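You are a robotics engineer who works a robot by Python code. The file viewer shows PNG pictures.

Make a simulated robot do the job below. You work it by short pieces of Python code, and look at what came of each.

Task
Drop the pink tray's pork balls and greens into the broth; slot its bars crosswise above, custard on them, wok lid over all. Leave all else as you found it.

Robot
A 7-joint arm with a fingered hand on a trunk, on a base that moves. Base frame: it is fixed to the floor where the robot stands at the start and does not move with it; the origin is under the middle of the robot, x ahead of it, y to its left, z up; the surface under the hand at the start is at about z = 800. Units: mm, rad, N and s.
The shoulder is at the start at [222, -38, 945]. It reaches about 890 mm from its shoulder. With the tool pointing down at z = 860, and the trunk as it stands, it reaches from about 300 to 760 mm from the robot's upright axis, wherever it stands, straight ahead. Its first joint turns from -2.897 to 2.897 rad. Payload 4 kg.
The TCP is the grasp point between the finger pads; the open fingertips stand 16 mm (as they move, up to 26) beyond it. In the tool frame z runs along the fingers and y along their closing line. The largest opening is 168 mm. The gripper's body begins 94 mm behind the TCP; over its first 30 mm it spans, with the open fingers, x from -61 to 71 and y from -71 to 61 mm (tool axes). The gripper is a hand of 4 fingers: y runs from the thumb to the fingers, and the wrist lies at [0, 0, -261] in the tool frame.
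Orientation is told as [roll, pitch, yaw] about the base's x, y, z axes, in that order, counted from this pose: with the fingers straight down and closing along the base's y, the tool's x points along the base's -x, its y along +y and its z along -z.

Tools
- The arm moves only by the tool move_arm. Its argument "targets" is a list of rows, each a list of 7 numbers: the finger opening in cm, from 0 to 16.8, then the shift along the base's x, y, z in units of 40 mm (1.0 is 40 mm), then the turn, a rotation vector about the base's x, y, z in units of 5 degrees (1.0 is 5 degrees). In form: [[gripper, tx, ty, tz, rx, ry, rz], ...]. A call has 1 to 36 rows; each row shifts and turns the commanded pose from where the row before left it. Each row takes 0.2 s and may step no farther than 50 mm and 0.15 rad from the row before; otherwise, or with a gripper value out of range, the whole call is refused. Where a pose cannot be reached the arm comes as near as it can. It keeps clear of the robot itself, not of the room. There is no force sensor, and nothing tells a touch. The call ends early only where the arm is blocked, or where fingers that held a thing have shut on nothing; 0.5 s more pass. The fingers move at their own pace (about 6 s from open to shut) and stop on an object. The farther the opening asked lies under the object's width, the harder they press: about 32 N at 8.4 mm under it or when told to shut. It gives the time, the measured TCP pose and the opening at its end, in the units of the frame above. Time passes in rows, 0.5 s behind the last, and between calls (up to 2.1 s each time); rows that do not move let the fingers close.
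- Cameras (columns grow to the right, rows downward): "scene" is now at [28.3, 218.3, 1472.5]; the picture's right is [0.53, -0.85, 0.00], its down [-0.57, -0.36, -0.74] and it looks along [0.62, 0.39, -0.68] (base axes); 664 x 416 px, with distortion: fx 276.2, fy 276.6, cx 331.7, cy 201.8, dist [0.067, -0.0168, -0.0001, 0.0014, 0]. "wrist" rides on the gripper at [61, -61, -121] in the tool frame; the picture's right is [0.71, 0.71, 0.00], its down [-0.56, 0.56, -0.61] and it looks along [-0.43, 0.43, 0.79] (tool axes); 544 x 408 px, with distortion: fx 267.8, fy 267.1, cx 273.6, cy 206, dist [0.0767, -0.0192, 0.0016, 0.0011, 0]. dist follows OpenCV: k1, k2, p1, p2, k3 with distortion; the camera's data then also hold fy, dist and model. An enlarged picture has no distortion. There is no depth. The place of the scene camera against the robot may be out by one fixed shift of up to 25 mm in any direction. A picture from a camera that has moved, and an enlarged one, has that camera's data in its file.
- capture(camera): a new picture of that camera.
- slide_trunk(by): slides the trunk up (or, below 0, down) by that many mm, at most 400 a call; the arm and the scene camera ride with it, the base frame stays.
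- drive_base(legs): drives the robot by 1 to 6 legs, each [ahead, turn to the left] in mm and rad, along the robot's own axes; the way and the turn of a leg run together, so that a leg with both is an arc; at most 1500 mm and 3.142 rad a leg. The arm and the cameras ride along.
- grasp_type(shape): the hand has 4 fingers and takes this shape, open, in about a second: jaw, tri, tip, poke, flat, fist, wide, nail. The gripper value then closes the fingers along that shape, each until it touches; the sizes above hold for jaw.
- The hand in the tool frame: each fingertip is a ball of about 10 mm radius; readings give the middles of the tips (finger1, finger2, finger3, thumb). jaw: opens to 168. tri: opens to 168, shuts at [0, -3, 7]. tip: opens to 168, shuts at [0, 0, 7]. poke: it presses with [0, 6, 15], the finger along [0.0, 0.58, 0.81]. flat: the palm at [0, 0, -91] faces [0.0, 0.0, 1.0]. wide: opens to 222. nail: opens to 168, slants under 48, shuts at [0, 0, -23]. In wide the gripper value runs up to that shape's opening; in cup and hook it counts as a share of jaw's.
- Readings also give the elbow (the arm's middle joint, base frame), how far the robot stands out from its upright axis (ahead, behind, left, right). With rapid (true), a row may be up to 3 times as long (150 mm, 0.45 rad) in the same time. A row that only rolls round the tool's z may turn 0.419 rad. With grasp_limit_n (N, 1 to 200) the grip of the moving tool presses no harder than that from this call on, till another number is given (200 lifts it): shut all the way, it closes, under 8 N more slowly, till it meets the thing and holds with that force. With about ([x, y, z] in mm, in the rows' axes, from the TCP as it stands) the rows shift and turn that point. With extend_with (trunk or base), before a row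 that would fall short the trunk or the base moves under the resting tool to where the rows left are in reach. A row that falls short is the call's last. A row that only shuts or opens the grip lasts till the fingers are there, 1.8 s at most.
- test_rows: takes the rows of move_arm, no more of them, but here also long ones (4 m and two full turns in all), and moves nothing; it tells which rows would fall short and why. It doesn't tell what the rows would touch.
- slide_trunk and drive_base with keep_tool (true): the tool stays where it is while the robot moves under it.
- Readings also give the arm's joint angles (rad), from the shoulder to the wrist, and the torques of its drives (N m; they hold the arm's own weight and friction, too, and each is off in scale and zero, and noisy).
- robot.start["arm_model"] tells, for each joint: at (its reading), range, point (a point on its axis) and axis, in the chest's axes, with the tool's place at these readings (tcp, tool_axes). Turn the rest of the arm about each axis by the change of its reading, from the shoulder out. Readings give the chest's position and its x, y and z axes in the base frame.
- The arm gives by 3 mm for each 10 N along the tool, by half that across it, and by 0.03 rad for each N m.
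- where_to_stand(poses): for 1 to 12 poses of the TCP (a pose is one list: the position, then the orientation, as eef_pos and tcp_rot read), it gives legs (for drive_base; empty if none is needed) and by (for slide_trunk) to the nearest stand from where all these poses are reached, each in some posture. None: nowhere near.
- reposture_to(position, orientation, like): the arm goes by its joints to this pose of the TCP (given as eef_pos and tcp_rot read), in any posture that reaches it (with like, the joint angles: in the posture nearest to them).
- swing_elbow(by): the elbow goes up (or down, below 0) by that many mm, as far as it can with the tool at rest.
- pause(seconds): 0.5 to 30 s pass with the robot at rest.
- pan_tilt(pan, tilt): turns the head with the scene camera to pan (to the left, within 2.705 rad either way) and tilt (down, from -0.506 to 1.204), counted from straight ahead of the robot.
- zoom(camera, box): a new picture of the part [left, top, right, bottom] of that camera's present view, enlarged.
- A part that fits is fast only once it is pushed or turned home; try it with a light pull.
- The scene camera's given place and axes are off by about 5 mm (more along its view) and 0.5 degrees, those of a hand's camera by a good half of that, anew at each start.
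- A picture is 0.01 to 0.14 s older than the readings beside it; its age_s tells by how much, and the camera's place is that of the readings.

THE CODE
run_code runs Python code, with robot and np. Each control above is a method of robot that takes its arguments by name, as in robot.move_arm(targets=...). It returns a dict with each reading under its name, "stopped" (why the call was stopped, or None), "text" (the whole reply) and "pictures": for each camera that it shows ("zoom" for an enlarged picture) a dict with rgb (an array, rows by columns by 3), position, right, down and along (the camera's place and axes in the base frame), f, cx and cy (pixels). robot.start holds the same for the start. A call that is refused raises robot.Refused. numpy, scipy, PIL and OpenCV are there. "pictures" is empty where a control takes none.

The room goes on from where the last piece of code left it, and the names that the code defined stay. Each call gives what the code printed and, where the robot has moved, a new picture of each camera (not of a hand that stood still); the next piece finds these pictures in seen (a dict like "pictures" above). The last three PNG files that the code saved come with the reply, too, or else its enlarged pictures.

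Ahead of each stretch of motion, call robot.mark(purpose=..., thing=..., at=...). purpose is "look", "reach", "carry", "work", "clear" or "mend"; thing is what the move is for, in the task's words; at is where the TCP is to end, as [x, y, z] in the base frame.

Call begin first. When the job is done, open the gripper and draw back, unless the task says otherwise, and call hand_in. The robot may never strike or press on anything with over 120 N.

Request:
begin()

```text
The code runs in /workdir/runs/start0.
time_s: 0.0
eef_pos: [349.9, 166.4, 1182.4]
tcp_rot: [0.001, 0.0, -0.001]
opening: 168.0
shape: jaw
fingertips: [[92.6, -0.1, 6.9], [0.1, 92.8, 6.7], [-93.3, -0.5, 6.8], [-0.5, -93.1, 6.6]]
joint angles: [0.232, -1.246, -0.148, 1.279, 0.0, 2.011, -0.559]
joint torques: [-0.26, 0.23, -5.09, -5.45, 0.02, 0.06, 0.01]
elbow: [219.7, -43.9, 1290.6]
trunk travel left (down, up): [-509.0, 81.0]
robot x, y, heading: [3.3, -2.8, 0.0]
stands out: [454.0, 255.0, 271.0, 267.0]
chest position: [-0.1, 0.8, 1025.7]
chest axes: [[1.0, 0.0, 0.0], [0.0, 1.0, -0.0001], [0.0, 0.0001, 1.0]]
head pan, tilt: [0.559, 0.745]
at 0 s; pictures: scene, wrist
```

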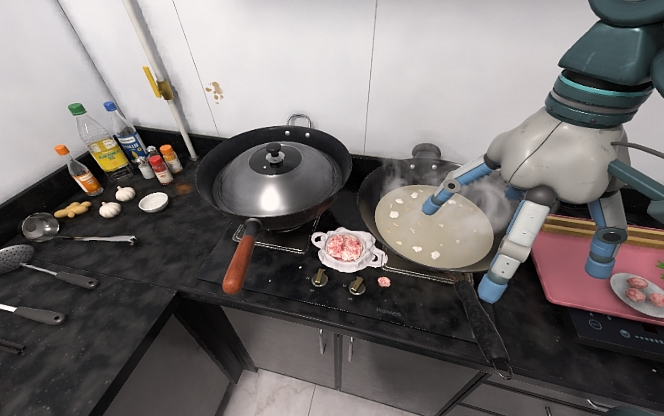

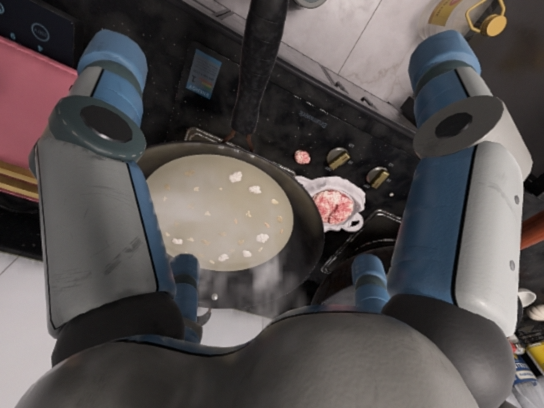

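```python
print({k:v for k,v in robot.start.items() if k not in('pictures',)})
for k,p in robot.start['pictures'].items():
    print(k,{a:b for a,b in p.items() if a!='rgb'})
print([a for a in dir(robot) if not a.startswith('_')])
from PIL import Image
S0=robot.start['pictures']['scene']; W0=robot.start['pictures']['wrist']
Z={}
Z['lid0']=robot.zoom(camera='scene',box=[180,100,370,300])['pictures']['zoom']
Z['wok0']=robot.zoom(camera='scene',box=[330,130,530,300])['pictures']['zoom']
Z['wokw0']=robot.zoom(camera='wrist',box=[120,110,370,330])['pictures']['zoom']
print({a:b for a,b in Z['lid0'].items() if a!='rgb'},Z['lid0']['rgb'].shape)
```

```text
{'stopped': None, 'text': 'time_s: 0.0\neef_pos: [349.9, 166.4, 1182.4]\ntcp_rot: [0.001, 0.0, -0.001]\nopening: 168.0\nshape: jaw\nfingertips: [[92.6, -0.1, 6.9], [0.1, 92.8, 6.7], [-93.3, -0.5, 6.8], [-0.5, -93.1, 6.6]]\njoint angles: [0.232, -1.246, -0.148, 1.279, 0.0, 2.011, -0.559]\njoint torques: [-0.26, 0.23, -5.09, -5.45, 0.02, 0.06, 0.01]\nelbow: [219.7, -43.9, 1290.6]\ntrunk travel left (down, up): [-509.0, 81.0]\nrobot x, y, heading: [3.3, -2.8, 0.0]\nstands out: [454.0, 255.0, 271.0, 267.0]\nchest position: [-0.1, 0.8, 1025.7]\nchest axes: [[1.0, 0.0, 0.0], [0.0, 1.0, -0.0001], [0.0, 0.0001, 1.0]]\nhead pan, tilt: [0.559, 0.745]', 'time_s': 0.0, 'eef_pos': [349.9, 166.4, 1182.4], 'tcp_rot': [0.001, 0.0, -0.001], 'opening': 168.0, 'shape': 'jaw', 'fingertips': [[92.6, -0.1, 6.9], [0.1, 92.8, 6.7], [-93.3, -0.5, 6.8], [-0.5, -93.1, 6.6]], 'joint angles': [0.232, -1.246, -0.148, 1.279, 0.0, 2.011, -0.559], 'joint torques': [-0.26, 0.23, -5.09, -5.45, 0.02, 0.06, 0.01], 'elbow': [219.7, -43.9, 1290.6], 'trunk travel left (down, up)': [-509.0, 81.0], 'robot x, y, heading': [3.3, -2.8, 0.0], 'stands out': [454.0, 255.0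, 271.0, 267.0], 'chest position': [-0.1, 0.8, 1025.7], 'chest axes': [[1.0, 0.0, 0.0], [0.0, 1.0, -0.0001], [0.0, 0.0001, 1.0]], 'head pan, tilt': [0.559, 0.745], 'arm_model': {'at': [0.233, -1.24529, -0.14818, 1.27915, 0.00017, 2.00992, -0.55851], 'range': [[-2.86234, 2.86234], [-2.35619, 2.35619], [-1.46608, 2.05949], [0.03491, 2.56563], [-1.46608, 1.46608], [-2.00713, 2.00713], [-3.00197, 3.00197]], 'point': [[60.0, -0.1, -159.7], [221.5, -38.4, -79.7], [221.5, -38.4, 0.1], [219.8, -41.1, 264.8], [313.1, 108.2, 387.4], [349.0, 165.7, 419.3], [349.1, 165.7, 349.3]], 'axis': [[0.0, 0.0001, -1.0], [0.0, 0.0001, -1.0], [-0.8481, 0.5299, 0.0], [-0.8481, 0.5299, 0.0], [0.2256, 0.3612, -0.9048], [-0.848, 0.5299, 0.0001], [0.0003, 0.0007, -1.0]], 'slides': [False, False, False, False, False, False, False], 'tcp': [349.1, 165.9, 158.5], 'tool_axes': [[-1.0, 0.0, -0.0003], [0.0, 1.0, 0.0007], [0.0003, 0.0007, -1.0]]}}
scene {'position': array([  28.3,  218.3, 1472.5]), 'right': array([ 5.296e-01, -8.483e-01,  1.000e-04]), 'down': array([-0.5749, -0.359 , -0.7353]), 'along': array([ 0.6237,  0.3894, -0.6778]), 'f': 276.2, 'cx': 331.7, 'cy': 201.8, 'fy': 276.6, 'dist': array([ 0.067 , -0.0168, -0.0001,  0.0014,  0.    ]), 'model': 'radial', 'age_s': 0.044}
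wrist {'position': array([ 288. ,  102.6, 1302.6]), 'right': array([-7.079e-01,  7.063e-01,  4.000e-04]), 'down': array([0.5575, 0.5584, 0.6143]), 'along': array([ 0.4336,  0.4352, -0.789 ]), 'f': 267.8, 'cx': 273.6, 'cy': 206.0, 'fy': 267.1, 'dist': array([ 0.0767, -0.0192,  0.0016,  0.0011,  0.    ]), 'model': 'radial', 'age_s': 0.02}
['Refused', 'start']
{'position': array([  28.3,  218.3, 1472.5]), 'right': array([ 5.296e-01, -8.483e-01,  1.000e-04]), 'down': array([-0.5749, -0.359 , -0.7353]), 'along': array([ 0.6237,  0.3894, -0.6778]), 'f': 579.6, 'cx': 448.5, 'cy': 211.1, 'age_s': 0.044} (415, 664, 3)
at 0 s; pictures: 002_zoom.png, 003_zoom.png, 004_zoom.png
```

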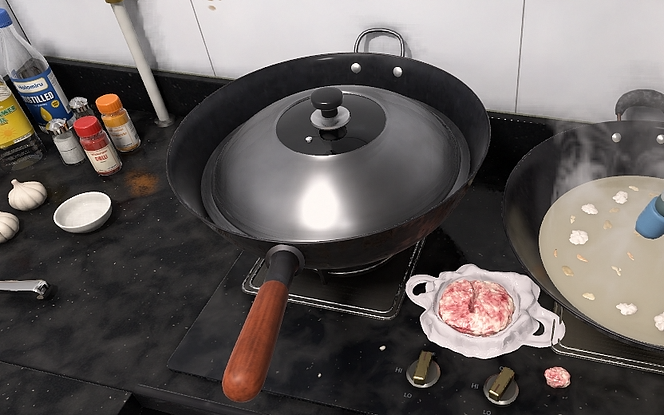

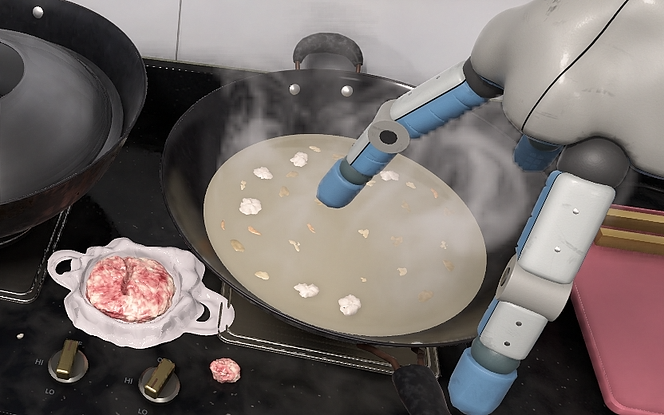

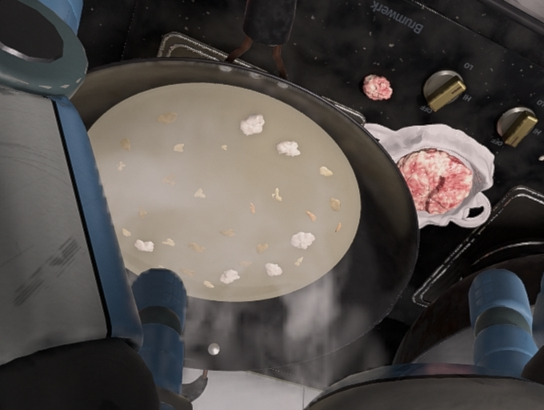

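```python
robot.mark(purpose='look',thing='pink tray',at=[350,166,1182])
r=robot.pan_tilt(pan=-0.45,tilt=0.80)
print(r['text'])
S1=robot.capture(camera='scene')['pictures']['scene']
print({a:b for a,b in S1.items() if a!='rgb'})
```

```text
time_s: 1.7
eef_pos: [350.0, 166.4, 1182.4]
tcp_rot: [0.001, 0.0, -0.001]
opening: 168.0
shape: jaw
fingertips: [[92.6, -0.1, 6.9], [0.1, 92.8, 6.7], [-93.3, -0.5, 6.8], [-0.5, -93.1, 6.6]]
joint angles: [0.232, -1.246, -0.148, 1.279, 0.0, 2.011, -0.559]
joint torques: [-0.25, 0.17, -4.97, -5.4, 0.01, 0.04, 0.03]
elbow: [219.7, -43.9, 1290.6]
trunk travel left (down, up): [-509.0, 81.0]
robot x, y, heading: [3.3, -2.8, 0.0]
stands out: [454.0, 255.0, 271.0, 267.0]
chest position: [-0.1, 0.8, 1025.7]
chest axes: [[1.0, 0.0, 0.0], [0.0, 1.0, -0.0001], [0.0, 0.0001, 1.0]]
head pan, tilt: [-0.452, 0.799]
{'position': array([  30.5,  119.3, 1466.9]), 'right': array([-4.360e-01, -8.999e-01,  1.000e-04]), 'down': array([-0.6454,  0.3127, -0.6969]), 'along': array([ 0.6271, -0.3039, -0.7172]), 'f': 276.2, 'cx': 331.7, 'cy': 201.8, 'fy': 276.6, 'dist': array([ 0.067 , -0.0168, -0.0001,  0.0014,  0.    ]), 'model': 'radial', 'age_s': 0.018}
at 2 s; pictures: scene, wrist
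```

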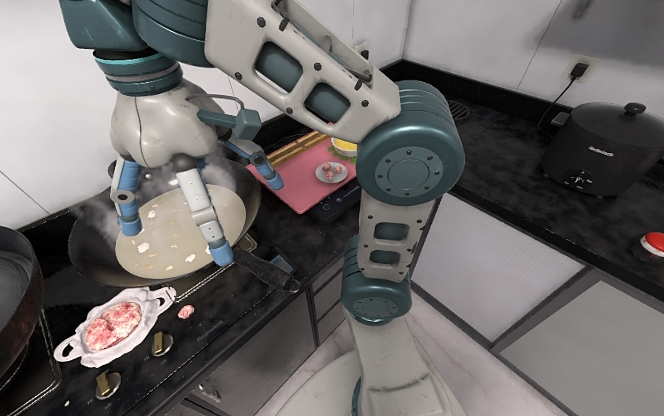

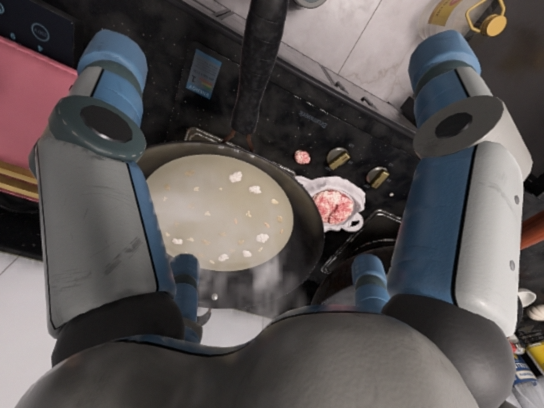

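```python
Z['tray1']=robot.zoom(camera='scene',box=[250,120,390,225])['pictures']['zoom']
Z['tray1b']=robot.zoom(camera='scene',box=[295,130,375,190])['pictures']['zoom']
Z['wok1']=robot.zoom(camera='scene',box=[50,140,300,310])['pictures']['zoom']
for k in ['tray1','tray1b','wok1']:print({a:b for a,b in Z[k].items() if a!='rgb'})
```

```text
{'position': array([  30.5,  119.3, 1466.9]), 'right': array([-4.360e-01, -8.999e-01,  1.000e-04]), 'down': array([-0.6454,  0.3127, -0.6969]), 'along': array([ 0.6271, -0.3039, -0.7172]), 'f': 1097.8, 'cx': 378.1, 'cy': 322.7, 'age_s': 0.018}
{'position': array([  30.5,  119.3, 1466.9]), 'right': array([-4.360e-01, -8.999e-01,  1.000e-04]), 'down': array([-0.6454,  0.3127, -0.6969]), 'along': array([ 0.6271, -0.3039, -0.7172]), 'f': 1922.0, 'cx': 309.4, 'cy': 496.7, 'age_s': 0.018}
{'position': array([  30.5,  119.3, 1466.9]), 'right': array([-4.360e-01, -8.999e-01,  1.000e-04]), 'down': array([-0.6454,  0.3127, -0.6969]), 'along': array([ 0.6271, -0.3039, -0.7172]), 'f': 680.5, 'cx': 702.8, 'cy': 151.4, 'age_s': 0.018}
at 2 s; pictures: 008_zoom.png, 009_zoom.png, 010_zoom.png
```

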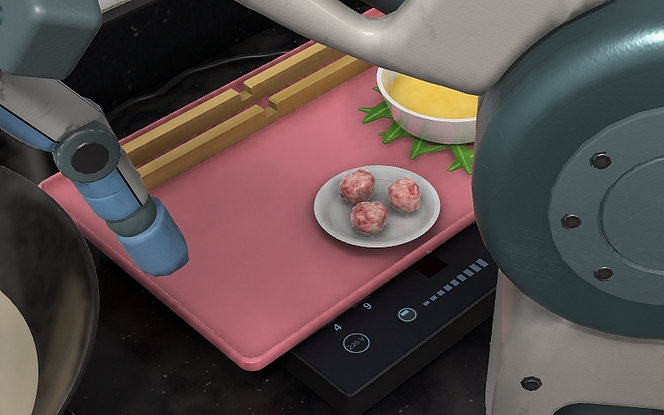

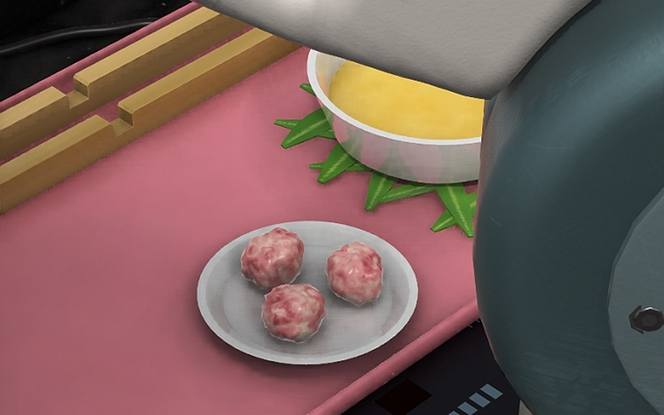

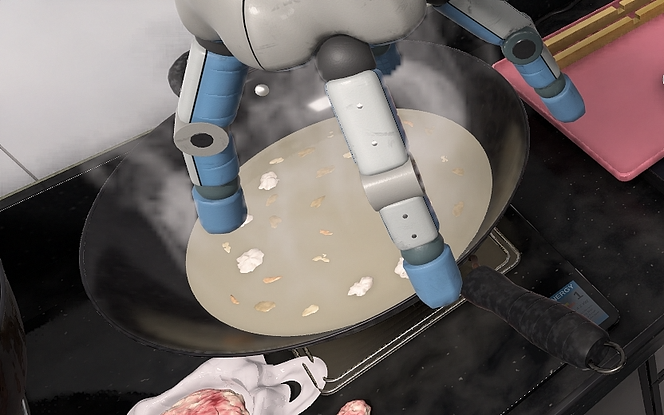

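```python
import cv2
from scipy.spatial.transform import Rotation as Rot
from scipy.optimize import least_squares
np.set_printoptions(precision=1,suppress=True)
def Rm(c):
    M=np.array([c['right'],c['down'],c['along']],float)
    u,s,vt=np.linalg.svd(M); return u@vt
def K(c): return np.array([[c['f'],0,c['cx']],[0,c.get('fy',c['f']),c['cy']],[0,0,1.]])
def D(c): return np.array(c['dist'],float) if c.get('dist') is not None else np.zeros(5)
def ray(c,uv):
    p=cv2.undistortPoints(np.array([[uv]],float),K(c),D(c))[0,0]
    d=Rm(c).T@np.array([p[0],p[1],1.]); return np.array(c['position'],float),d/np.linalg.norm(d)
def onz(c,uv,z):
    o,d=ray(c,uv); return o+d*(z-o[2])/d[2]
def proj(c,P):
    P=np.atleast_2d(np.array(P,float)); Q=(P-np.array(c['position']))@Rm(c).T
    uv,_=cv2.projectPoints(Q,np.zeros(3),np.zeros(3),K(c),D(c)); return uv[:,0]
def tri(obs):
    A=np.zeros((3,3));b=np.zeros(3);rs=[]
    for c,uv in obs:
        o,d=ray(c,uv);M=np.eye(3)-np.outer(d,d);A+=M;b+=M@o;rs.append((o,M))
    P=np.linalg.solve(A,b); return P,np.array([np.linalg.norm(M@(P-o)) for o,M in rs])
print('stray ball',tri([(Z['wok0'],(225,370)),(Z['wokw0'],(377,87)),(S1,(186,312))]))
print('white blob a',tri([(Z['wok0'],(349,304)),(Z['wokw0'],(252,125))]))
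print('white blob b',tri([(Z['wok0'],(306,290)),(Z['wokw0'],(288,148)),(Z['wok1'],(360,286))]))
print('white blob c',tri([(Z['wok0'],(250,206)),(Z['wokw0'],(302,241)),(Z['wok1'],(250,260))]))
print('white blob d',tri([(Z['wok0'],(299,159)),(Z['wokw0'],(229,277)),(Z['wok1'],(268,181))]))
print('rivet',tri([(Z['wok0'],(294,89)),(Z['wokw0'],(214,350)),(Z['wok1'],(262,90))]))
print('tray corner',tri([(S0,(548,300)),(Z['tray1'],(250,366))]))
print('balls',tri([(S0,(637,283)),(Z['tray1b'],(272,258))]),tri([(S0,(635,295)),(Z['tray1b'],(293,312))]))
for z in (840,860,880):
    print(z,[onz(Z['tray1b'],uv,z) for uv in [(272,258),(293,312),(355,272),(75,90),(118,115),(420,100)]])
```

```text
stray ball (array([416.9, 305. , 844.6]), array([6.2, 4.1, 9.8]))
white blob a (array([493.3, 222. , 935.6]), array([2.3, 2.3]))
white blob b (array([494.6, 261.1, 922.5]), array([6.6, 2.3, 8. ]))
white blob c (array([573.6, 353.9, 922. ]), array([8.5, 2. , 8.1]))
white blob d (array([669.9, 332.3, 928.6]), array([10.3,  4.1,  8. ]))
rivet (array([ 663.9,  324. , 1031.9]), array([36.2,  9.2, 39.3]))
tray corner (array([611.8, -45.7, 809.9]), array([4.2, 4.2]))
balls (array([ 743.2, -202.6,  845.7]), array([5.1, 5.1])) (array([ 695.2, -191.5,  850.5]), array([5.4, 5.4]))
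840 [array([ 742., -204.,  840.]), array([ 698.5, -195.3,  840. ]), array([ 713.1, -237.5,  840. ]), array([ 929.3, -167.1,  840. ]), array([ 895.6, -180.1,  840. ]), array([ 834.4, -340.2,  840. ])]
860 [array([ 719.3, -193.7,  860. ]), array([ 677.2, -185.2,  860. ]), array([ 691.4, -226.1,  860. ]), array([ 900.7, -158. ,  860. ]), array([ 868. , -170.5,  860. ]), array([ 808.8, -325.5,  860. ])]
880 [array([ 696.6, -183.4,  880. ]), array([ 655.9, -175.2,  880. ]), array([ 669.6, -214.7,  880. ]), array([ 872. , -148.9,  880. ]), array([ 840.4, -161. ,  880. ]), array([ 783.1, -310.9,  880. ])]
at 2 s; pictures: none, as the robot has not moved
```

```python
from PIL import ImageDraw
R0=np.diag([-1.,1,-1])
def Rtool(rot): return Rot.from_euler('xyz',rot).as_matrix()@R0
def rpy(R): return Rot.from_matrix(R@R0.T).as_euler('xyz')
def tips(r): return np.array(r['eef_pos'])+np.array(r['fingertips'])@Rtool(r['tcp_rot']).T
def topview(c,z,xr,yr,res=1.5):
    xs=np.arange(xr[1],xr[0],-res); ys=np.arange(yr[1],yr[0],-res)
    X,Y=np.meshgrid(xs,ys,indexing='ij');P=np.stack([X.ravel(),Y.ravel(),np.full(X.size,z)],1)
    Q=(P-np.array(c['position']))@Rm(c).T
    x=Q[:,0]/Q[:,2];y=Q[:,1]/Q[:,2];r2=x*x+y*y;k=D(c)
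    f=1+k[0]*r2+k[1]*r2*r2
    xd=x*f+2*k[2]*x*y+k[3]*(r2+2*x*x);yd=y*f+k[2]*(r2+2*y*y)+2*k[3]*x*y
    u=xd*c['f']+c['cx'];v=yd*c.get('fy',c['f'])+c['cy']
    bad=(Q[:,2]<=0)|((r2>2.5)&(k[0]!=0));u[bad]=-10
    return cv2.remap(c['rgb'],u.reshape(X.shape).astype(np.float32),v.reshape(X.shape).astype(np.float32),cv2.INTER_CUBIC)
def gridimg(im,xr,yr,res,step=100):
    I=Image.fromarray(im);d=ImageDraw.Draw(I)
    for x in np.arange(np.ceil(xr[0]/step)*step,xr[1],step):
        v=(xr[1]-x)/res
        d.text((2,v),str(int(x)),fill=(0,255,0))
        for y in np.arange(np.ceil(yr[0]/step)*step,yr[1],step):
            u=(yr[1]-y)/res; d.line([u-3,v,u+3,v],fill=(0,255,0));d.line([u,v-3,u,v+3],fill=(0,255,0))
    for y in np.arange(np.ceil(yr[0]/step)*step,yr[1],step):
        d.text(((yr[1]-y)/res,2),str(int(y)),fill=(0,255,0))
    return I
def gam(im,g=0.6): return (255*(im/255.)**g).astype(np.uint8)
xr=(-300,1200);yr=(-900,1200)
a=topview(S0,810,xr,yr,2);b=topview(S1,810,xr,yr,2)
gridimg(gam(a),xr,yr,2).save('a.png');gridimg(gam(b),xr,yr,2).save('b.png')
T=tips(robot.start);print(T)
ims=[]
for c in (Z['wok0'],Z['wok1']):
    I=Image.fromarray(c['rgb']);d=ImageDraw.Draw(I)
    for P,(u,v) in zip(T,proj(c,T)):
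        rr=10*c['f']/((P-c['position'])@c['along'])
        d.ellipse([u-rr,v-rr,u+rr,v+rr],outline=(255,0,0))
    ims.append(np.array(I))
Image.fromarray(np.vstack(ims)).save('c.png')
```

```text
[[ 257.3  166.4 1175.5]
 [ 349.9  259.2 1175.8]
 [ 443.2  165.8 1175.6]
 [ 350.3   73.3 1175.7]]
at 2 s; pictures: a.png, b.png, c.png
```

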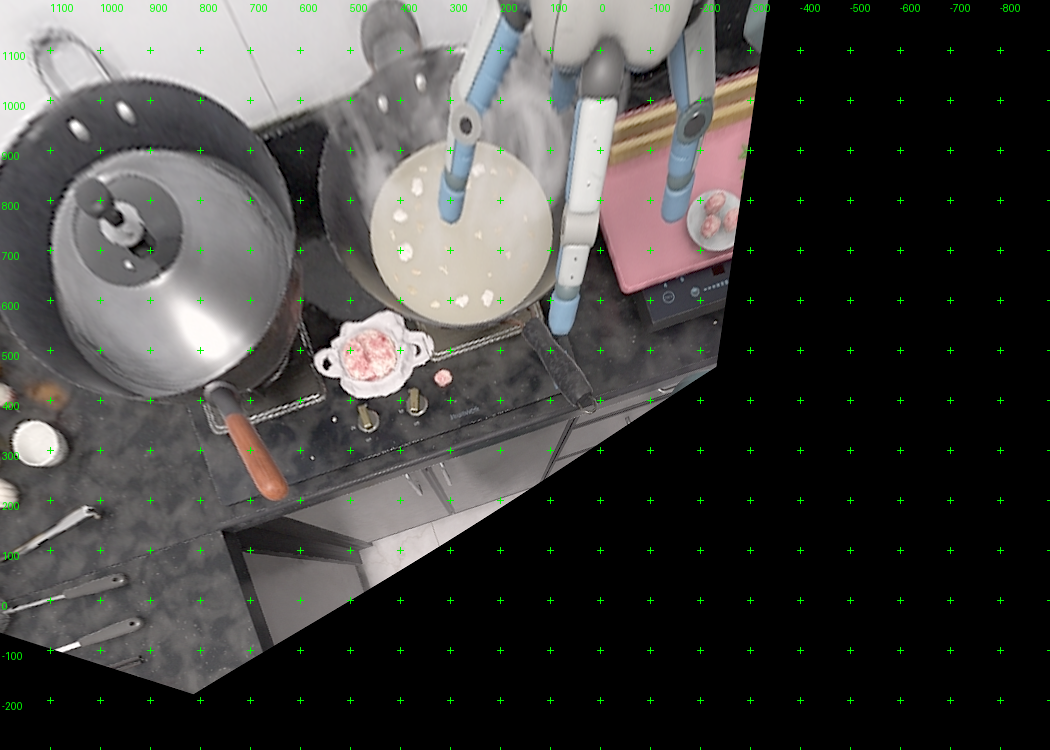

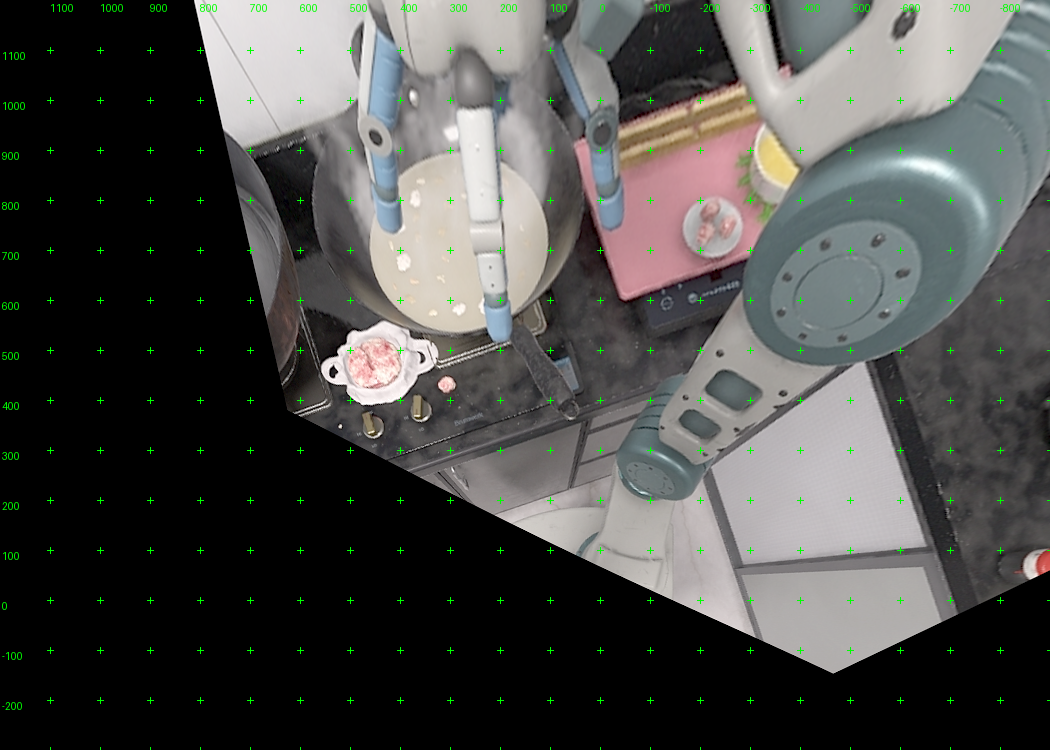

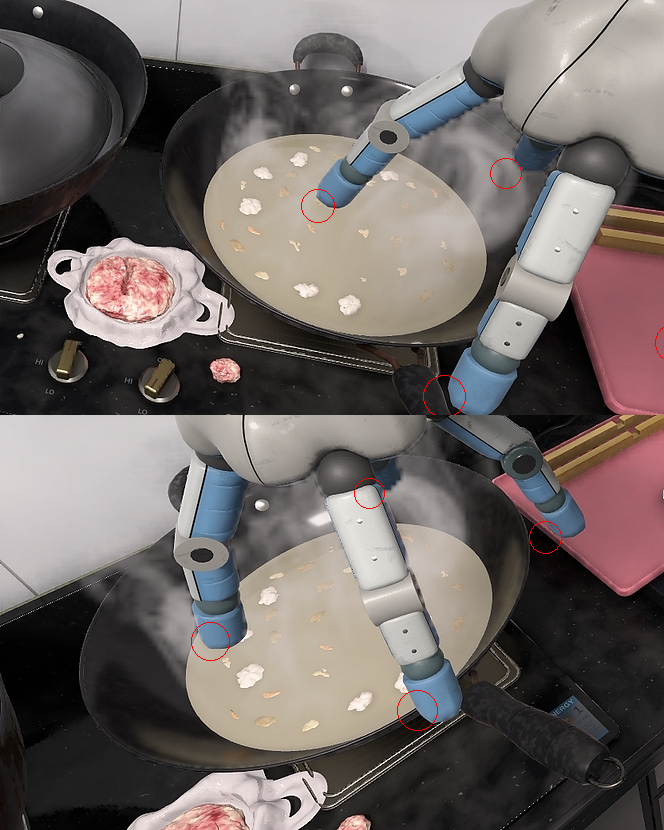

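```python
Z['notch1']=robot.zoom(camera='scene',box=[280,132,320,157])['pictures']['zoom']
Z['green1']=robot.zoom(camera='scene',box=[322,135,372,168])['pictures']['zoom']
Z['barw0']=robot.zoom(camera='wrist',box=[0,120,120,240])['pictures']['zoom']
```

```text
at 2 s; pictures: 011_zoom.png, 012_zoom.png, 013_zoom.png
```

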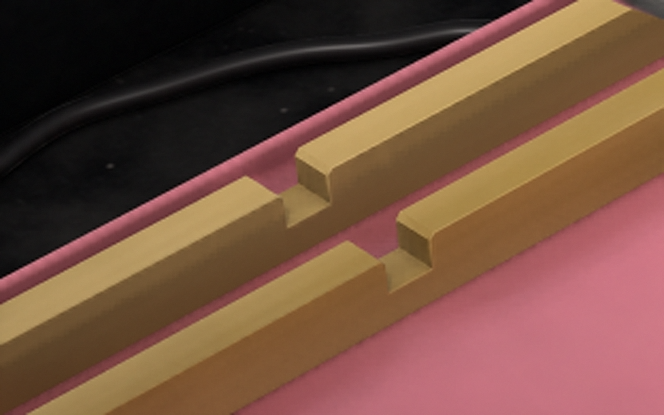

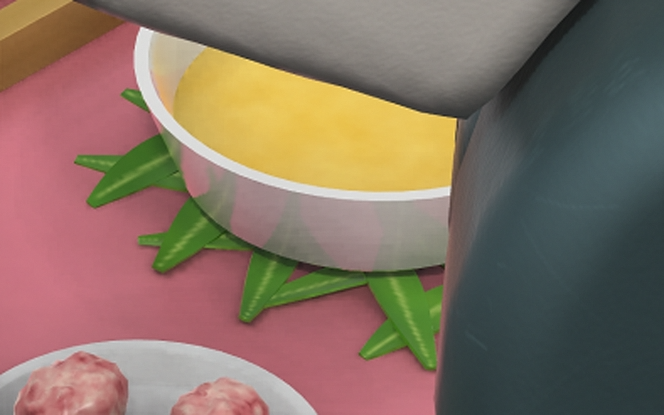

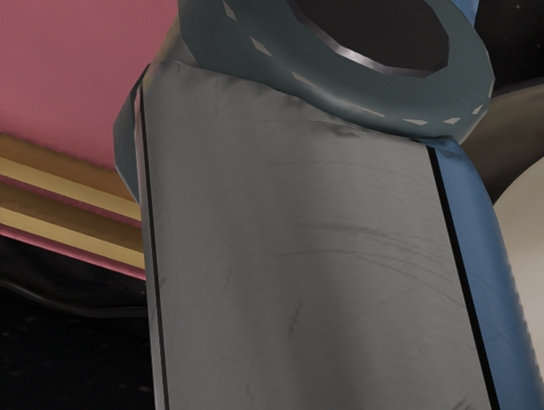

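```python
def zoom(cam,box): return robot.zoom(camera=cam,box=[int(b) for b in box])['pictures']['zoom']
Z['cookw0']=zoom('wrist',[0,0,100,75])
Z['knobw0']=zoom('wrist',[285,120,425,225])
Z['knob1']=zoom('scene',[60,290,240,410])
Z['cook1']=zoom('scene',[280,185,360,235])
Z['labw0']=zoom('wrist',[160,30,290,150])
Z['lab1']=zoom('scene',[225,230,315,300])
def save2(name,cs,g=0.7):
    h=max(c['rgb'].shape[0] for c in cs)
    ims=[np.pad(gam(c['rgb'],g),((0,h-c['rgb'].shape[0]),(0,700-c['rgb'].shape[1]),(0,0))) for c in cs]
    Image.fromarray(np.hstack(ims)).save(name)
save2('a.png',[Z['cook1'],Z['cookw0']]);save2('b.png',[Z['knob1'],Z['knobw0']]);save2('c.png',[Z['lab1'],Z['labw0']])
```

```text
at 2 s; pictures: a.png, b.png, c.png
```

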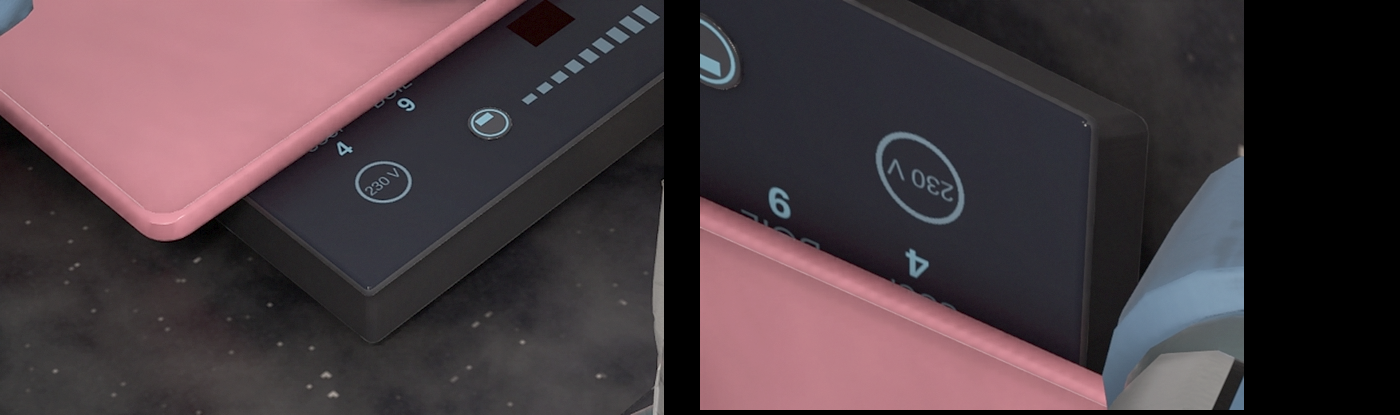

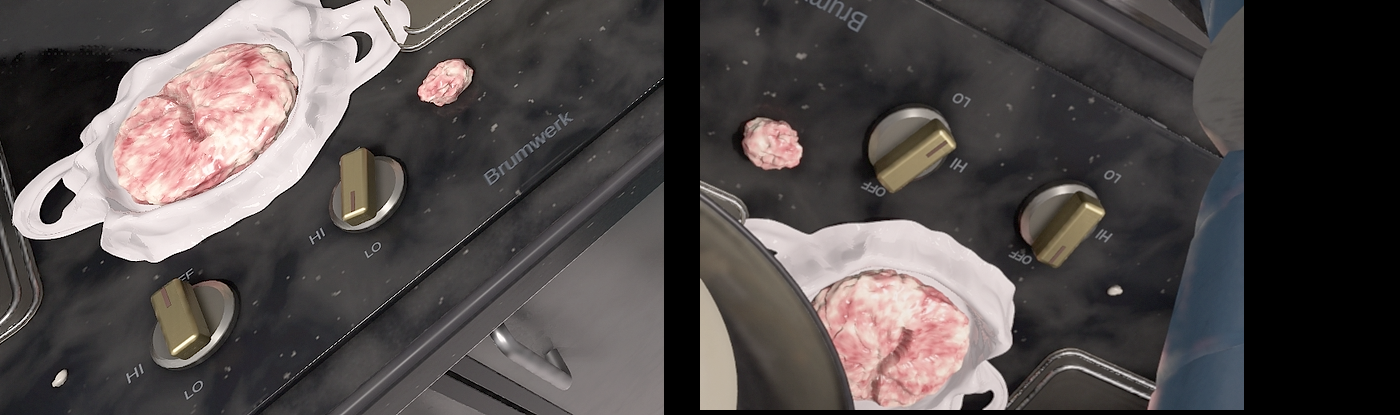

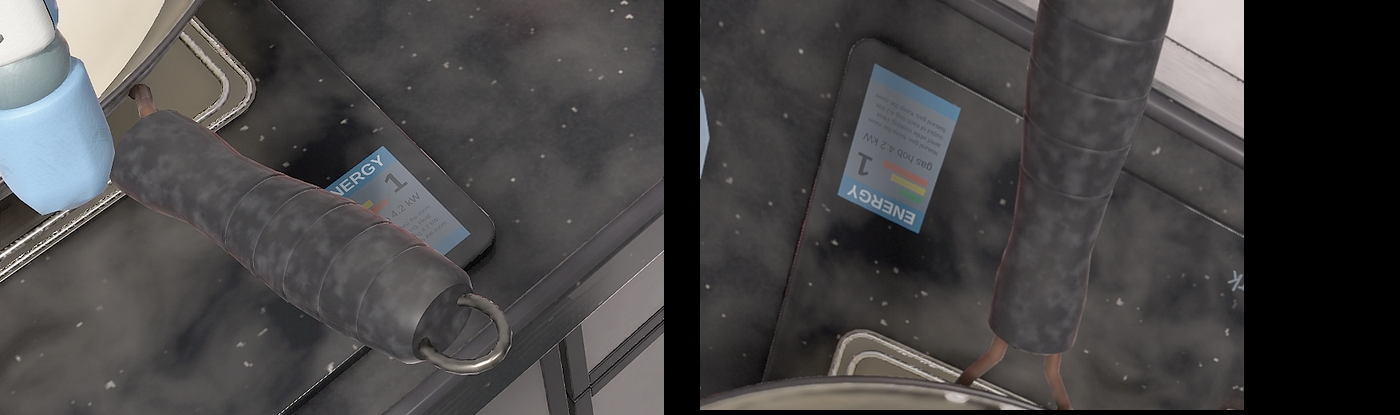

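```python
def iswrist(c): return c['rgb'].shape[1]<600
def cal(c,p):
    c=dict(c);R=Rm(c)
    if iswrist(c): dp=p[9:12];dr=p[12:15];dq=np.zeros(3)
    else: dp=p[0:3];dr=p[3:6];dq=Rot.from_euler('z',c.get('heading',0.)).apply(p[6:9])
    c['position']=np.array(c['position'])+R.T@dp+dq
    R2=Rot.from_rotvec(np.radians(dr)).as_matrix()@R
    c['right'],c['down'],c['along']=R2
    return c
F={
'230':[(Z['cook1'],(383.5,182)),(Z['cookw0'],(220,177.5)),(S0,(595,324.5))],
'4':[(Z['cook1'],(344.5,149)),(Z['cookw0'],(217,264))],
'9':[(Z['cook1'],(406.5,105)),(Z['cookw0'],(79.5,202.5))],
'cc':[(Z['cook1'],(369,289)),(Z['cookw0'],(385,124))],
'l1':[(Z['lab1'],(384,146)),(Z['labw0'],(137.5,196))],
'l2':[(Z['lab1'],(469.5,235)),(Z['labw0'],(175,64))],
'speck':[(Z['knob1'],(60,378)),(Z['knobw0'],(415.5,290)),(Z['wok0'],(20,336)),(Z['lid0'],(382,348))],
'lo1':[(Z['knob1'],(193.5,390)),(Z['knobw0'],(412,176.5)),(Z['wok0'],(53,391)),(Z['lid0'],(408,396))],
'lo2':[(Z['knob1'],(373,250)),(Z['knobw0'],(261,100)),(Z['wok0'],(143,411))],
'hi1':[(Z['knob1'],(135,374)),(Z['knobw0'],(404,236)),(Z['wok0'],(39,361))],
'hi2':[(Z['knob1'],(317,237)),(Z['knobw0'],(258,165)),(Z['wok0'],(128,381))],
'stray':[(Z['knob1'],(446,82)),(Z['knobw0'],(73,143)),(Z['wok0'],(225,370))],
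'ba':[(Z['wok0'],(349,304)),(Z['wokw0'],(252,125))],
'bb':[(Z['wok0'],(306,290)),(Z['wokw0'],(288,148)),(Z['wok1'],(360,286))],
'bc':[(Z['wok0'],(250,206)),(Z['wokw0'],(302,241)),(Z['wok1'],(250,260))],
'bd':[(Z['wok0'],(299,159)),(Z['wokw0'],(229,277)),(Z['wok1'],(268,181))],
'riv':[(Z['wok0'],(346.5,90)),(Z['wokw0'],(214,350)),(Z['wok1'],(262,90))],
}
T=tips(robot.start)
KN=[(Z['wok0'],(334,191),T[1]),(Z['wok1'],(218,216),T[1]),(Z['wok1'],(440,288),T[0]),(Z['wok1'],(570,106),T[3]),(S0,(489,292),T[0]),(S0,(598,270),T[3])]
def bundle(F,KN,p0=None,sig=None,verbose=True):
    names=list(F);p0=np.zeros(15) if p0 is None else p0
    X0=np.array([tri([(cal(c,p0),uv) for c,uv in F[n]])[0] for n in names])
    sig=np.array([10]*3+[.5]*3+[12]*3+[2.5]*3+[.3]*3) if sig is None else sig
    def res(v):
        p=v[:15];X=v[15:].reshape(-1,3);out=[p/sig];cache={}
        def cc(c):
            if id(c) not in cache: cache[id(c)]=cal(c,p)
            return cache[id(c)]
        for n,P in zip(names,X):
            for c,uv in F[n]: out.append((proj(cc(c),P)[0]-uv)/np.hypot(0.6,c['f']*0.001))
        for c,uv,P in KN:
            d=np.linalg.norm(P-c['position']); out.append((proj(cc(c),P)[0]-uv)*d/c['f']/2.0)
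        return np.concatenate(out)
    s=least_squares(res,np.r_[p0,X0.ravel()])
    cov=np.linalg.inv(s.jac.T@s.jac)
    p=s.x[:15]
    if verbose:
        with np.printoptions(precision=2): print('cost',s.cost,'\np',p,'\nsd',np.sqrt(np.diag(cov))[:15])
        for n in names: print(n,*tri([(cal(c,p),uv) for c,uv in F[n]]))
        print(s.fun[-2*len(KN):]*2)
    return p
PC=bundle(F,KN)
```

```text
cost 217.46812011109884 
p [ -1.57  19.52  -4.7   -0.49   0.57  -0.69  27.59   6.2  -15.27  -8.61
   0.43   3.43   0.34   0.01   0.01] 
sd [1.62 5.71 5.42 0.12 0.18 0.18 2.84 1.9  7.76 2.09 1.69 1.83 0.18 0.22
 0.21]
230 [555.4 -88.3 852.9] [2.6 0.6 2.9]
4 [571.1 -79.  862.4] [0.2 0.2]
9 [ 580.6 -107.8  863. ] [0.3 0.3]
cc [512.6 -61.8 856.9] [0.5 0.5]
l1 [492.6  84.7 811.1] [0.4 0.4]
l2 [432.3  65.1 810.8] [1.1 1.1]
speck [358.7 526.8 817. ] [1.1 0.4 0.3 0.4]
lo1 [321.5 459.6 816.9] [1.4 0.9 2.2 1.1]
lo2 [353.5 370.4 812.9] [0.7 0.1 0.6]
hi1 [344.5 491.4 814.9] [1.3 0.5 0.8]
hi2 [376.1 400.6 811.5] [0.3 0.4 0.5]
stray [434.  318.  821.7] [0.6 0.3 0.3]
ba [526.3 232.1 888.2] [0.4 0.4]
bb [521.7 275.7 888.7] [1.6 0.9 2.4]
bc [601.9 370.9 892.4] [1.3 1.  1.2]
bd [708.9 350.8 893.4] [1.1 0.6 1.4]
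riv [ 631.3  298.3 1056.2] [7.8 4.  9.6]
[-4.7 -1.2  6.6 -1.1  4.4 -2.5  3.6 -1.  -3.7 -1.1 -1.6 -4.1]
at 2 s; pictures: none, as the robot has not moved
```

```python
F.pop('riv')
PC=bundle(F,KN)
for a in [(294,89),(346.5,90)]:
    print(tri([(cal(Z['wok0'],PC),a),(cal(Z['wokw0'],PC),(214,350))]),tri([(cal(Z['wok0'],PC),a),(cal(Z['wok1'],PC),(262,90))]))
```

```text
cost 15.552708572452108 
p [ -4.28   8.2    2.49   0.57   0.56  -0.36  17.63   3.08 -11.15  -0.62
  -0.11   1.2   -0.26   0.13   0.06] 
sd [1.8  5.76 5.43 0.14 0.18 0.19 2.97 1.99 7.77 2.08 1.66 1.85 0.18 0.23
 0.21]
230 [543.4 -86.7 859.2] [0.1 0.1 0.2]
4 [566.  -81.6 856.7] [0.1 0.1]
9 [ 575.6 -110.7  857.3] [0.1 0.1]
cc [504.6 -63.1 855.3] [0.2 0.2]
l1 [482.4  83.8 812.2] [0.4 0.4]
l2 [421.8  64.3 814. ] [0.2 0.2]
speck [349.2 525.7 816.1] [0.8 0.2 0.1 0.5]
lo1 [312.  458.1 817.6] [1.  0.5 1.9 1.4]
lo2 [343.6 368.3 815.3] [0.3 0.1 0.4]
hi1 [335. 490. 815.] [0.5 0.1 0.5]
hi2 [366.1 398.6 813.2] [0.2 0.1 0.3]
stray [423.5 316.  824.5] [0.3 0.4 0.5]
ba [515.2 231.8 891.9] [0.4 0.4]
bb [511.  274.3 891.3] [0.5 0.8 1.1]
bc [591.8 369.8 891.9] [0.4 0.6 0.4]
bd [699.7 350.6 890.4] [0.  0.4 0.4]
[-0.1 -0.3  2.  -0.1 -0.3 -0.4 -1.   0.  -0.7  0.6 -0.3 -0.8]
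(array([769.2, 391.9, 938.6]), array([0.6, 0.6])) (array([1727.5,  600. ,  283.8]), array([22.7, 22.7]))
(array([ 634.1,  309.7, 1046.4]), array([4.1, 4.1])) (array([810. , 335.7, 931.1]), array([0.8, 0.8]))
at 2 s; pictures: none, as the robot has not moved
```

```python
def C(c): return cal(c,PC)
def fitcircle(obs,x0,fixz=None):
    def res(v):
        z=v[2] if fixz is None else fixz
        return [np.linalg.norm(onz(c,uv,z)[:2]-v[:2])-v[3] for c,pts in obs for uv in pts]+([0] if fixz is None else [v[2]-fixz])
    s=least_squares(res,x0);return s.x,np.std(s.fun)
broth=[(C(Z['wok0']),[(204,208),(215,173),(250,144),(305,134),(212,250),(255,298),(320,328),(380,335),(440,322),(478,288),(487,253)]),
       (C(Z['wokw0']),[(214,83),(150,92),(105,116),(290,103),(340,147),(360,205),(340,262),(290,295),(238,302)]),
       (C(Z['wok1']),[(186,260),(200,303),(240,330),(290,335),(360,323),(492,180),(480,140),(440,114),(270,146)])]
print('broth',fitcircle(broth,[620,250,890,150]))
rim=[(C(Z['wok0']),[(160,176),(175,124),(215,91),(270,73),(380,78),(172,224),(210,272),(280,321),(350,342),(430,347)]),
     (C(Z['wokw0']),[(180,58),(100,67),(270,73),(350,115),(400,173),(418,240),(400,297)]),
     (C(Z['wok1']),[(79,255),(90,205),(125,155),(95,303),(150,344),(220,357),(300,347),(380,320),(480,243),(520,180),(529,135),(515,92)])]
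print('rim',fitcircle(rim,[620,250,950,200]))
zt=862
c=C(Z['notch1'])
for zb in (882,):
    pts={'f_l_far':(348,240),'f_l_near':(385,263),'f_r_far':(402,210),'f_r_near':(436,233),'b_l_far':(246,177),'b_l_near':(282,199),'b_r_far':(301,146),'b_r_near':(335,169)}
    for k,uv in pts.items(): print(k,onz(c,uv,zb))
    P=onz(c,(431,238),zb-2)
    for uv in [(433,266),(436,300)]:
        o,d=ray(c,uv);t=((P-o)[:2]@d[:2])/(d[:2]@d[:2]);print(o+t*d)
c=C(Z['tray1b'])
print('balls',[onz(c,uv,zt+19) for uv in [(272,258),(293,312),(355,272)]], 63*np.linalg.norm(onz(c,(272,258),880)-c['position'])/c['f'])
print('saucer',fitcircle([(c,[(197,293),(310,221),(418,288),(305,364),(225,250),(385,240),(230,343),(390,338)])],[700,-200,870,50],zt+12))
c=C(Z['green1'])
print('custard rim',fitcircle([(c,[(134,60),(141,27),(150,108),(200,155),(280,190),(370,202),(445,197)])],[800,-300,900,60],zt+42))
c=C(Z['wok1'])
print('bar ends',onz(c,(548,37),882),onz(c,(560,58),882))
c=C(Z['tray1'])
print('tray',onz(c,(40,186),868),onz(c,(250,366),868),onz(c,(472,213),868),onz(c,(380,8),868))
c=C(Z['lid0'])
for z in (900,920,940):
    print('lid',fitcircle([(c,[(202,185),(215,150),(250,113),(390,92),(440,112),(470,160),(455,195),(215,222)])],[500,800,900,170],z))
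for z in (950,970,990):
    print('wok2',fitcircle([(c,[(166,165),(180,122),(220,85),(290,60),(360,53),(430,67),(480,105),(490,135),(470,183),(420,220),(350,240),(230,235),(185,205)])],[500,800,900,200],z))
for z in (1000,1020,1040,1060): print(onz(c,(326,96),z))
```

```text
broth (array([618.9, 275.7, 895.8, 150.8]), np.float64(1.5787449474358375))
rim (array([622.5, 276.8, 954. , 204.1]), np.float64(1.5227481442118789))
f_l_far [ 822.1 -119.7  882. ]
f_l_near [ 810.5 -123.8  882. ]
f_r_far [ 827.3 -134.5  882. ]
f_r_near [ 815.8 -138.   882. ]
b_l_far [ 854.7 -108.1  882. ]
b_l_near [ 843.1 -112.3  882. ]
b_r_far [ 860.5 -123.4  882. ]
b_r_near [ 848.7 -127.   882. ]
[ 817.3 -137.1  872.6]
[ 817.4 -137.   863.5]
balls [array([ 681. , -151.5,  881. ]), array([ 642.3, -143.9,  881. ]), array([ 654.9, -181.3,  881. ])] 29.420282007474224
saucer (array([ 660.6, -160.3,  874. ,   50.3]), np.float64(0.6033096630382963))
custard rim (array([ 753.4, -277.6,  904. ,   65.8]), np.float64(0.19735184556817126))
bar ends [825.1  -4.  882. ] [773.4  -4.8 882. ]
tray [813.8  78.1 868. ] [549.3  -6.8 868. ] [ 623.6 -226.8  868. ] [ 939.6 -297.2  868. ]
lid (array([548. , 753. , 900. , 203.1]), np.float64(3.1864885725471326))
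lid (array([529.7, 733.8, 920. , 195.7]), np.float64(3.071377193540465))
lid (array([511.3, 714.7, 940. , 188.4]), np.float64(2.956265814533811))
wok2 (array([549.8, 757. , 950. , 236.8]), np.float64(2.803011214218366))
wok2 (array([529.6, 735.8, 970. , 227.4]), np.float64(2.6917001578096524))
wok2 (array([509.4, 714.6, 990. , 218. ]), np.float64(2.5803891014009563))
[ 560.4  766.1 1000. ]
[ 537.5  742.2 1020. ]
[ 514.5  718.2 1040. ]
[ 491.6  694.3 1060. ]
at 2 s; pictures: none, as the robot has not moved
```

```python
AM=robot.start['arm_model'];AX=np.array(AM['axis']);AX/=np.linalg.norm(AX,axis=1)[:,None];PT=np.array(AM['point']);Q0=np.array(AM['at']);QR=np.array(AM['range'])
def fk(q,allp=False):
    R=np.eye(3);t=np.zeros(3);pts=[]
    for i in range(7):
        pts.append(R@PT[i]+t)
        Ri=Rot.from_rotvec(AX[i]*(q[i]-Q0[i])).as_matrix()
        t=R@(PT[i]-Ri@PT[i])+t;R=R@Ri
    P=R@np.array(AM['tcp'])+t;Rt=R@np.array(AM['tool_axes']).T
    return (P,Rt,np.array(pts)) if allp else (P,Rt)
def ws(poses):
    try:
        r=robot.where_to_stand(poses=[list(map(float,p)) for p in poses]);print(r['text'])
    except robot.Refused as e: print('refused',e)
ws([[655,-180,885,0,0,0]])
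ws([[753,-278,890,0,0,0]])
ws([[852,-118,880,0,0,-1.23]])
ws([[540,745,1020,0,0,0]])
ws([[852,-118,880,0,0,-1.23],[753,-278,890,0,0,0],[620,276,920,0,0,0]])
ws([[852,-118,880,0,0,-1.23],[753,-278,890,0,0,0],[620,276,920,0,0,0],[540,745,1020,0,0,0]])
c=C(S1)
print('edge',onz(c,(150,416),810),onz(c,(340,259),810),'right edge',onz(c,(452,192),810),onz(c,(664,300),810))
c=C(S0)
print('edge',onz(c,(180,290),810),onz(c,(480,370),810),'left edge',onz(c,(90,416),810))
Z['base1']=zoom('scene',[200,200,600,416])
```

```text
legs: []
by: 0.0
legs: [[0.0, -1.107], [167.7, 0.0], [0.0, 1.107]]
by: 0.0
legs: [[0.0, -0.464], [167.7, 0.0], [0.0, 0.726]]
by: 0.0
legs: None
by: None
legs: [[0.0, -0.464], [167.7, 0.0], [0.0, 0.726]]
by: 0.0
legs: None
by: None
edge [263.7 394.9 810. ] [398.5 -58.1 810. ] right edge [ 463.9 -497.2  810. ] [  -7.8 -665.3  810. ]
edge [143.  747.2 810. ] [354.2  76.9 810. ] left edge [-97.  667.2 810. ]
at 2 s; pictures: scene, wrist, 026_zoom.png
```

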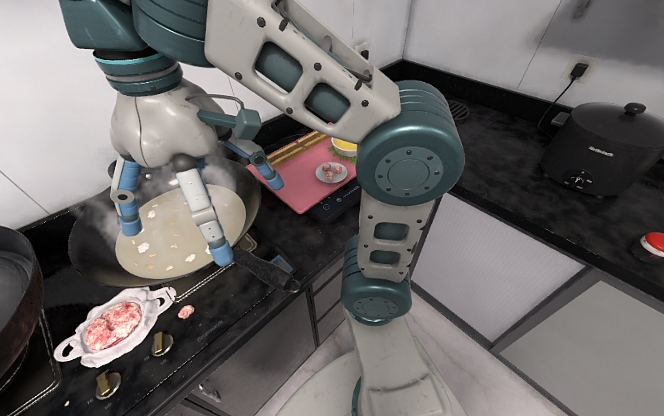

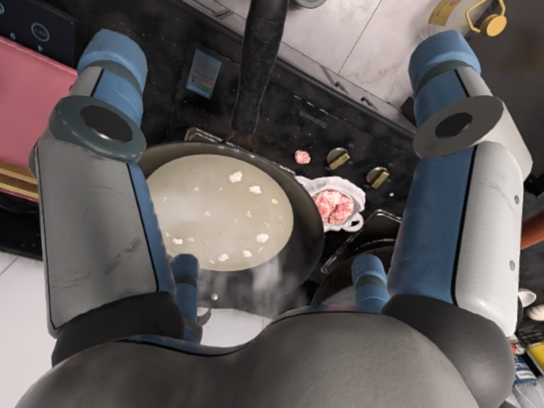

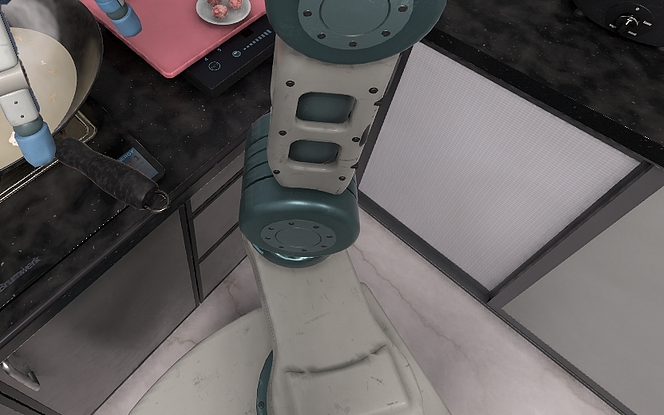

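```python
print('ring',tri([(C(S0),(504,372)),(C(Z['lab1']),(480,335))]))
print('handle root',tri([(C(Z['labw0']),(335,338)),(C(Z['lab1']),(140,150))]))
print('handle band',tri([(C(Z['labw0']),(385,92)),(C(Z['lab1']),(315,257))]))
print('red handle end', [onz(C(S0),(231,287),z) for z in (960,1000,1040)])
c=C(Z['base1'])
N=np.array([0.953,0.302,0]);Tt=np.array([0.302,-0.953,0])
for uv in [(200,305),(247,262),(130,383),(360,207),(488,310),(600,395)]:
    P=onz(c,uv,0);print('floor',P,P@N,P@Tt)
for uv in [(130,412),(165,365),(215,328),(262,308),(362,283),(395,325),(437,412)]:
    print('base',onz(c,uv,250),onz(c,uv,350))
print(fk(Q0,True)[2]+[0,0.8,1025.7])
print(proj(c,fk(Q0,True)[2]+[0,0.8,1025.7]))
P=np.array([221.5,-38,1025.7]);print(120*(P-c['position'])@c['along']/c['f'])
# wall
print('wall',[onz(C(S0),uv,z)@N for uv in [(365,156),(200,135)] for z in (870,890,910)])
```

```text
ring (array([278.7,  91.7, 999.4]), array([1., 1.]))
handle root (array([411.7, 169.7, 966.8]), array([0., 0.]))
handle band (array([337.6, 127.2, 979.9]), array([0.5, 0.5]))
red handle end [array([173.7, 545.9, 960. ]), array([ 162.9,  519.8, 1000. ]), array([ 152.1,  493.6, 1040. ])]
floor [458.9  21.7   0. ] 443.89026249386916 117.90816115284125
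floor [ 506.  -152.2    0. ] 436.2941274170298 297.83680416709694
floor [368.8 256.4   0. ] 428.8791962944377 -133.0099771785741
floor [ 500.5 -560.5    0. ] 307.6930020495937 685.2720748797472
floor [  97.4 -693.1    0. ] -116.53535699546434 689.9329155917501
floor [-166.4 -791.8    0. ] -397.7535322062854 704.3470896844697
base [265.7 249.6 250. ] [247.3 239.5 350. ]
base [311.3 156.1 250. ] [289.2 153.8 350. ]
base [329.   28.9 250. ] [305.4  37.2 350. ]
base [319.  -86.6 250. ] [296.3 -68.7 350. ]
base [ 262.8 -328.   250. ] [ 244.7 -289.9  350. ]
base [ 157.  -339.4  250. ] [ 147.7 -300.4  350. ]
base [  -5.7 -311.6  250. ] [  -1.4 -274.9  350. ]
[[  60.     0.7  866. ]
 [ 221.5  -37.6  946. ]
 [ 221.5  -37.6 1025.8]
 [ 219.8  -40.3 1290.5]
 [ 313.1  109.  1413.1]
 [ 349.   166.5 1445. ]
 [ 349.1  166.5 1375. ]]
[[ 341.1  415.1]
 [ 295.6  220.9]
 [ 303.7  184.9]
 [ 360.4  -43.9]
 [ -12.4 -315.2]
 [-213.8 -422. ]
 [-116.2 -217.6]]
117.12643183067856
wall [np.float64(975.1304059679234), np.float64(945.3456855608558), np.float64(915.5609651537884), np.float64(962.0671566317513), np.float64(932.7300870054381), np.float64(903.393017379125)]
at 2 s; pictures: none, as the robot has not moved
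```

```python
Z['base2']=zoom('scene',[260,290,480,416])
save2('a.png',[Z['base2']],1.3)
r=robot.test_rows(targets=[[16.8,300/40,-330/40,-150/40,0,0,0],[16.8,0,0,-140/40,0,0,0]]);print(r)
```

```text
{'stopped': None, 'text': 'every row is in reach\nfingertips at the last pose, as now bent (base frame): [[556.0, -164.0, 886.0], [649.0, -71.0, 886.0], [742.0, -164.0, 886.0], [649.0, -257.0, 886.0]]', 'every row is in reach': '', 'fingertips at the last pose, as now bent (base frame)': [[556.0, -164.0, 886.0], [649.0, -71.0, 886.0], [742.0, -164.0, 886.0], [649.0, -257.0, 886.0]], 'pictures': {}}
at 2 s; pictures: scene, wrist, a.png
```

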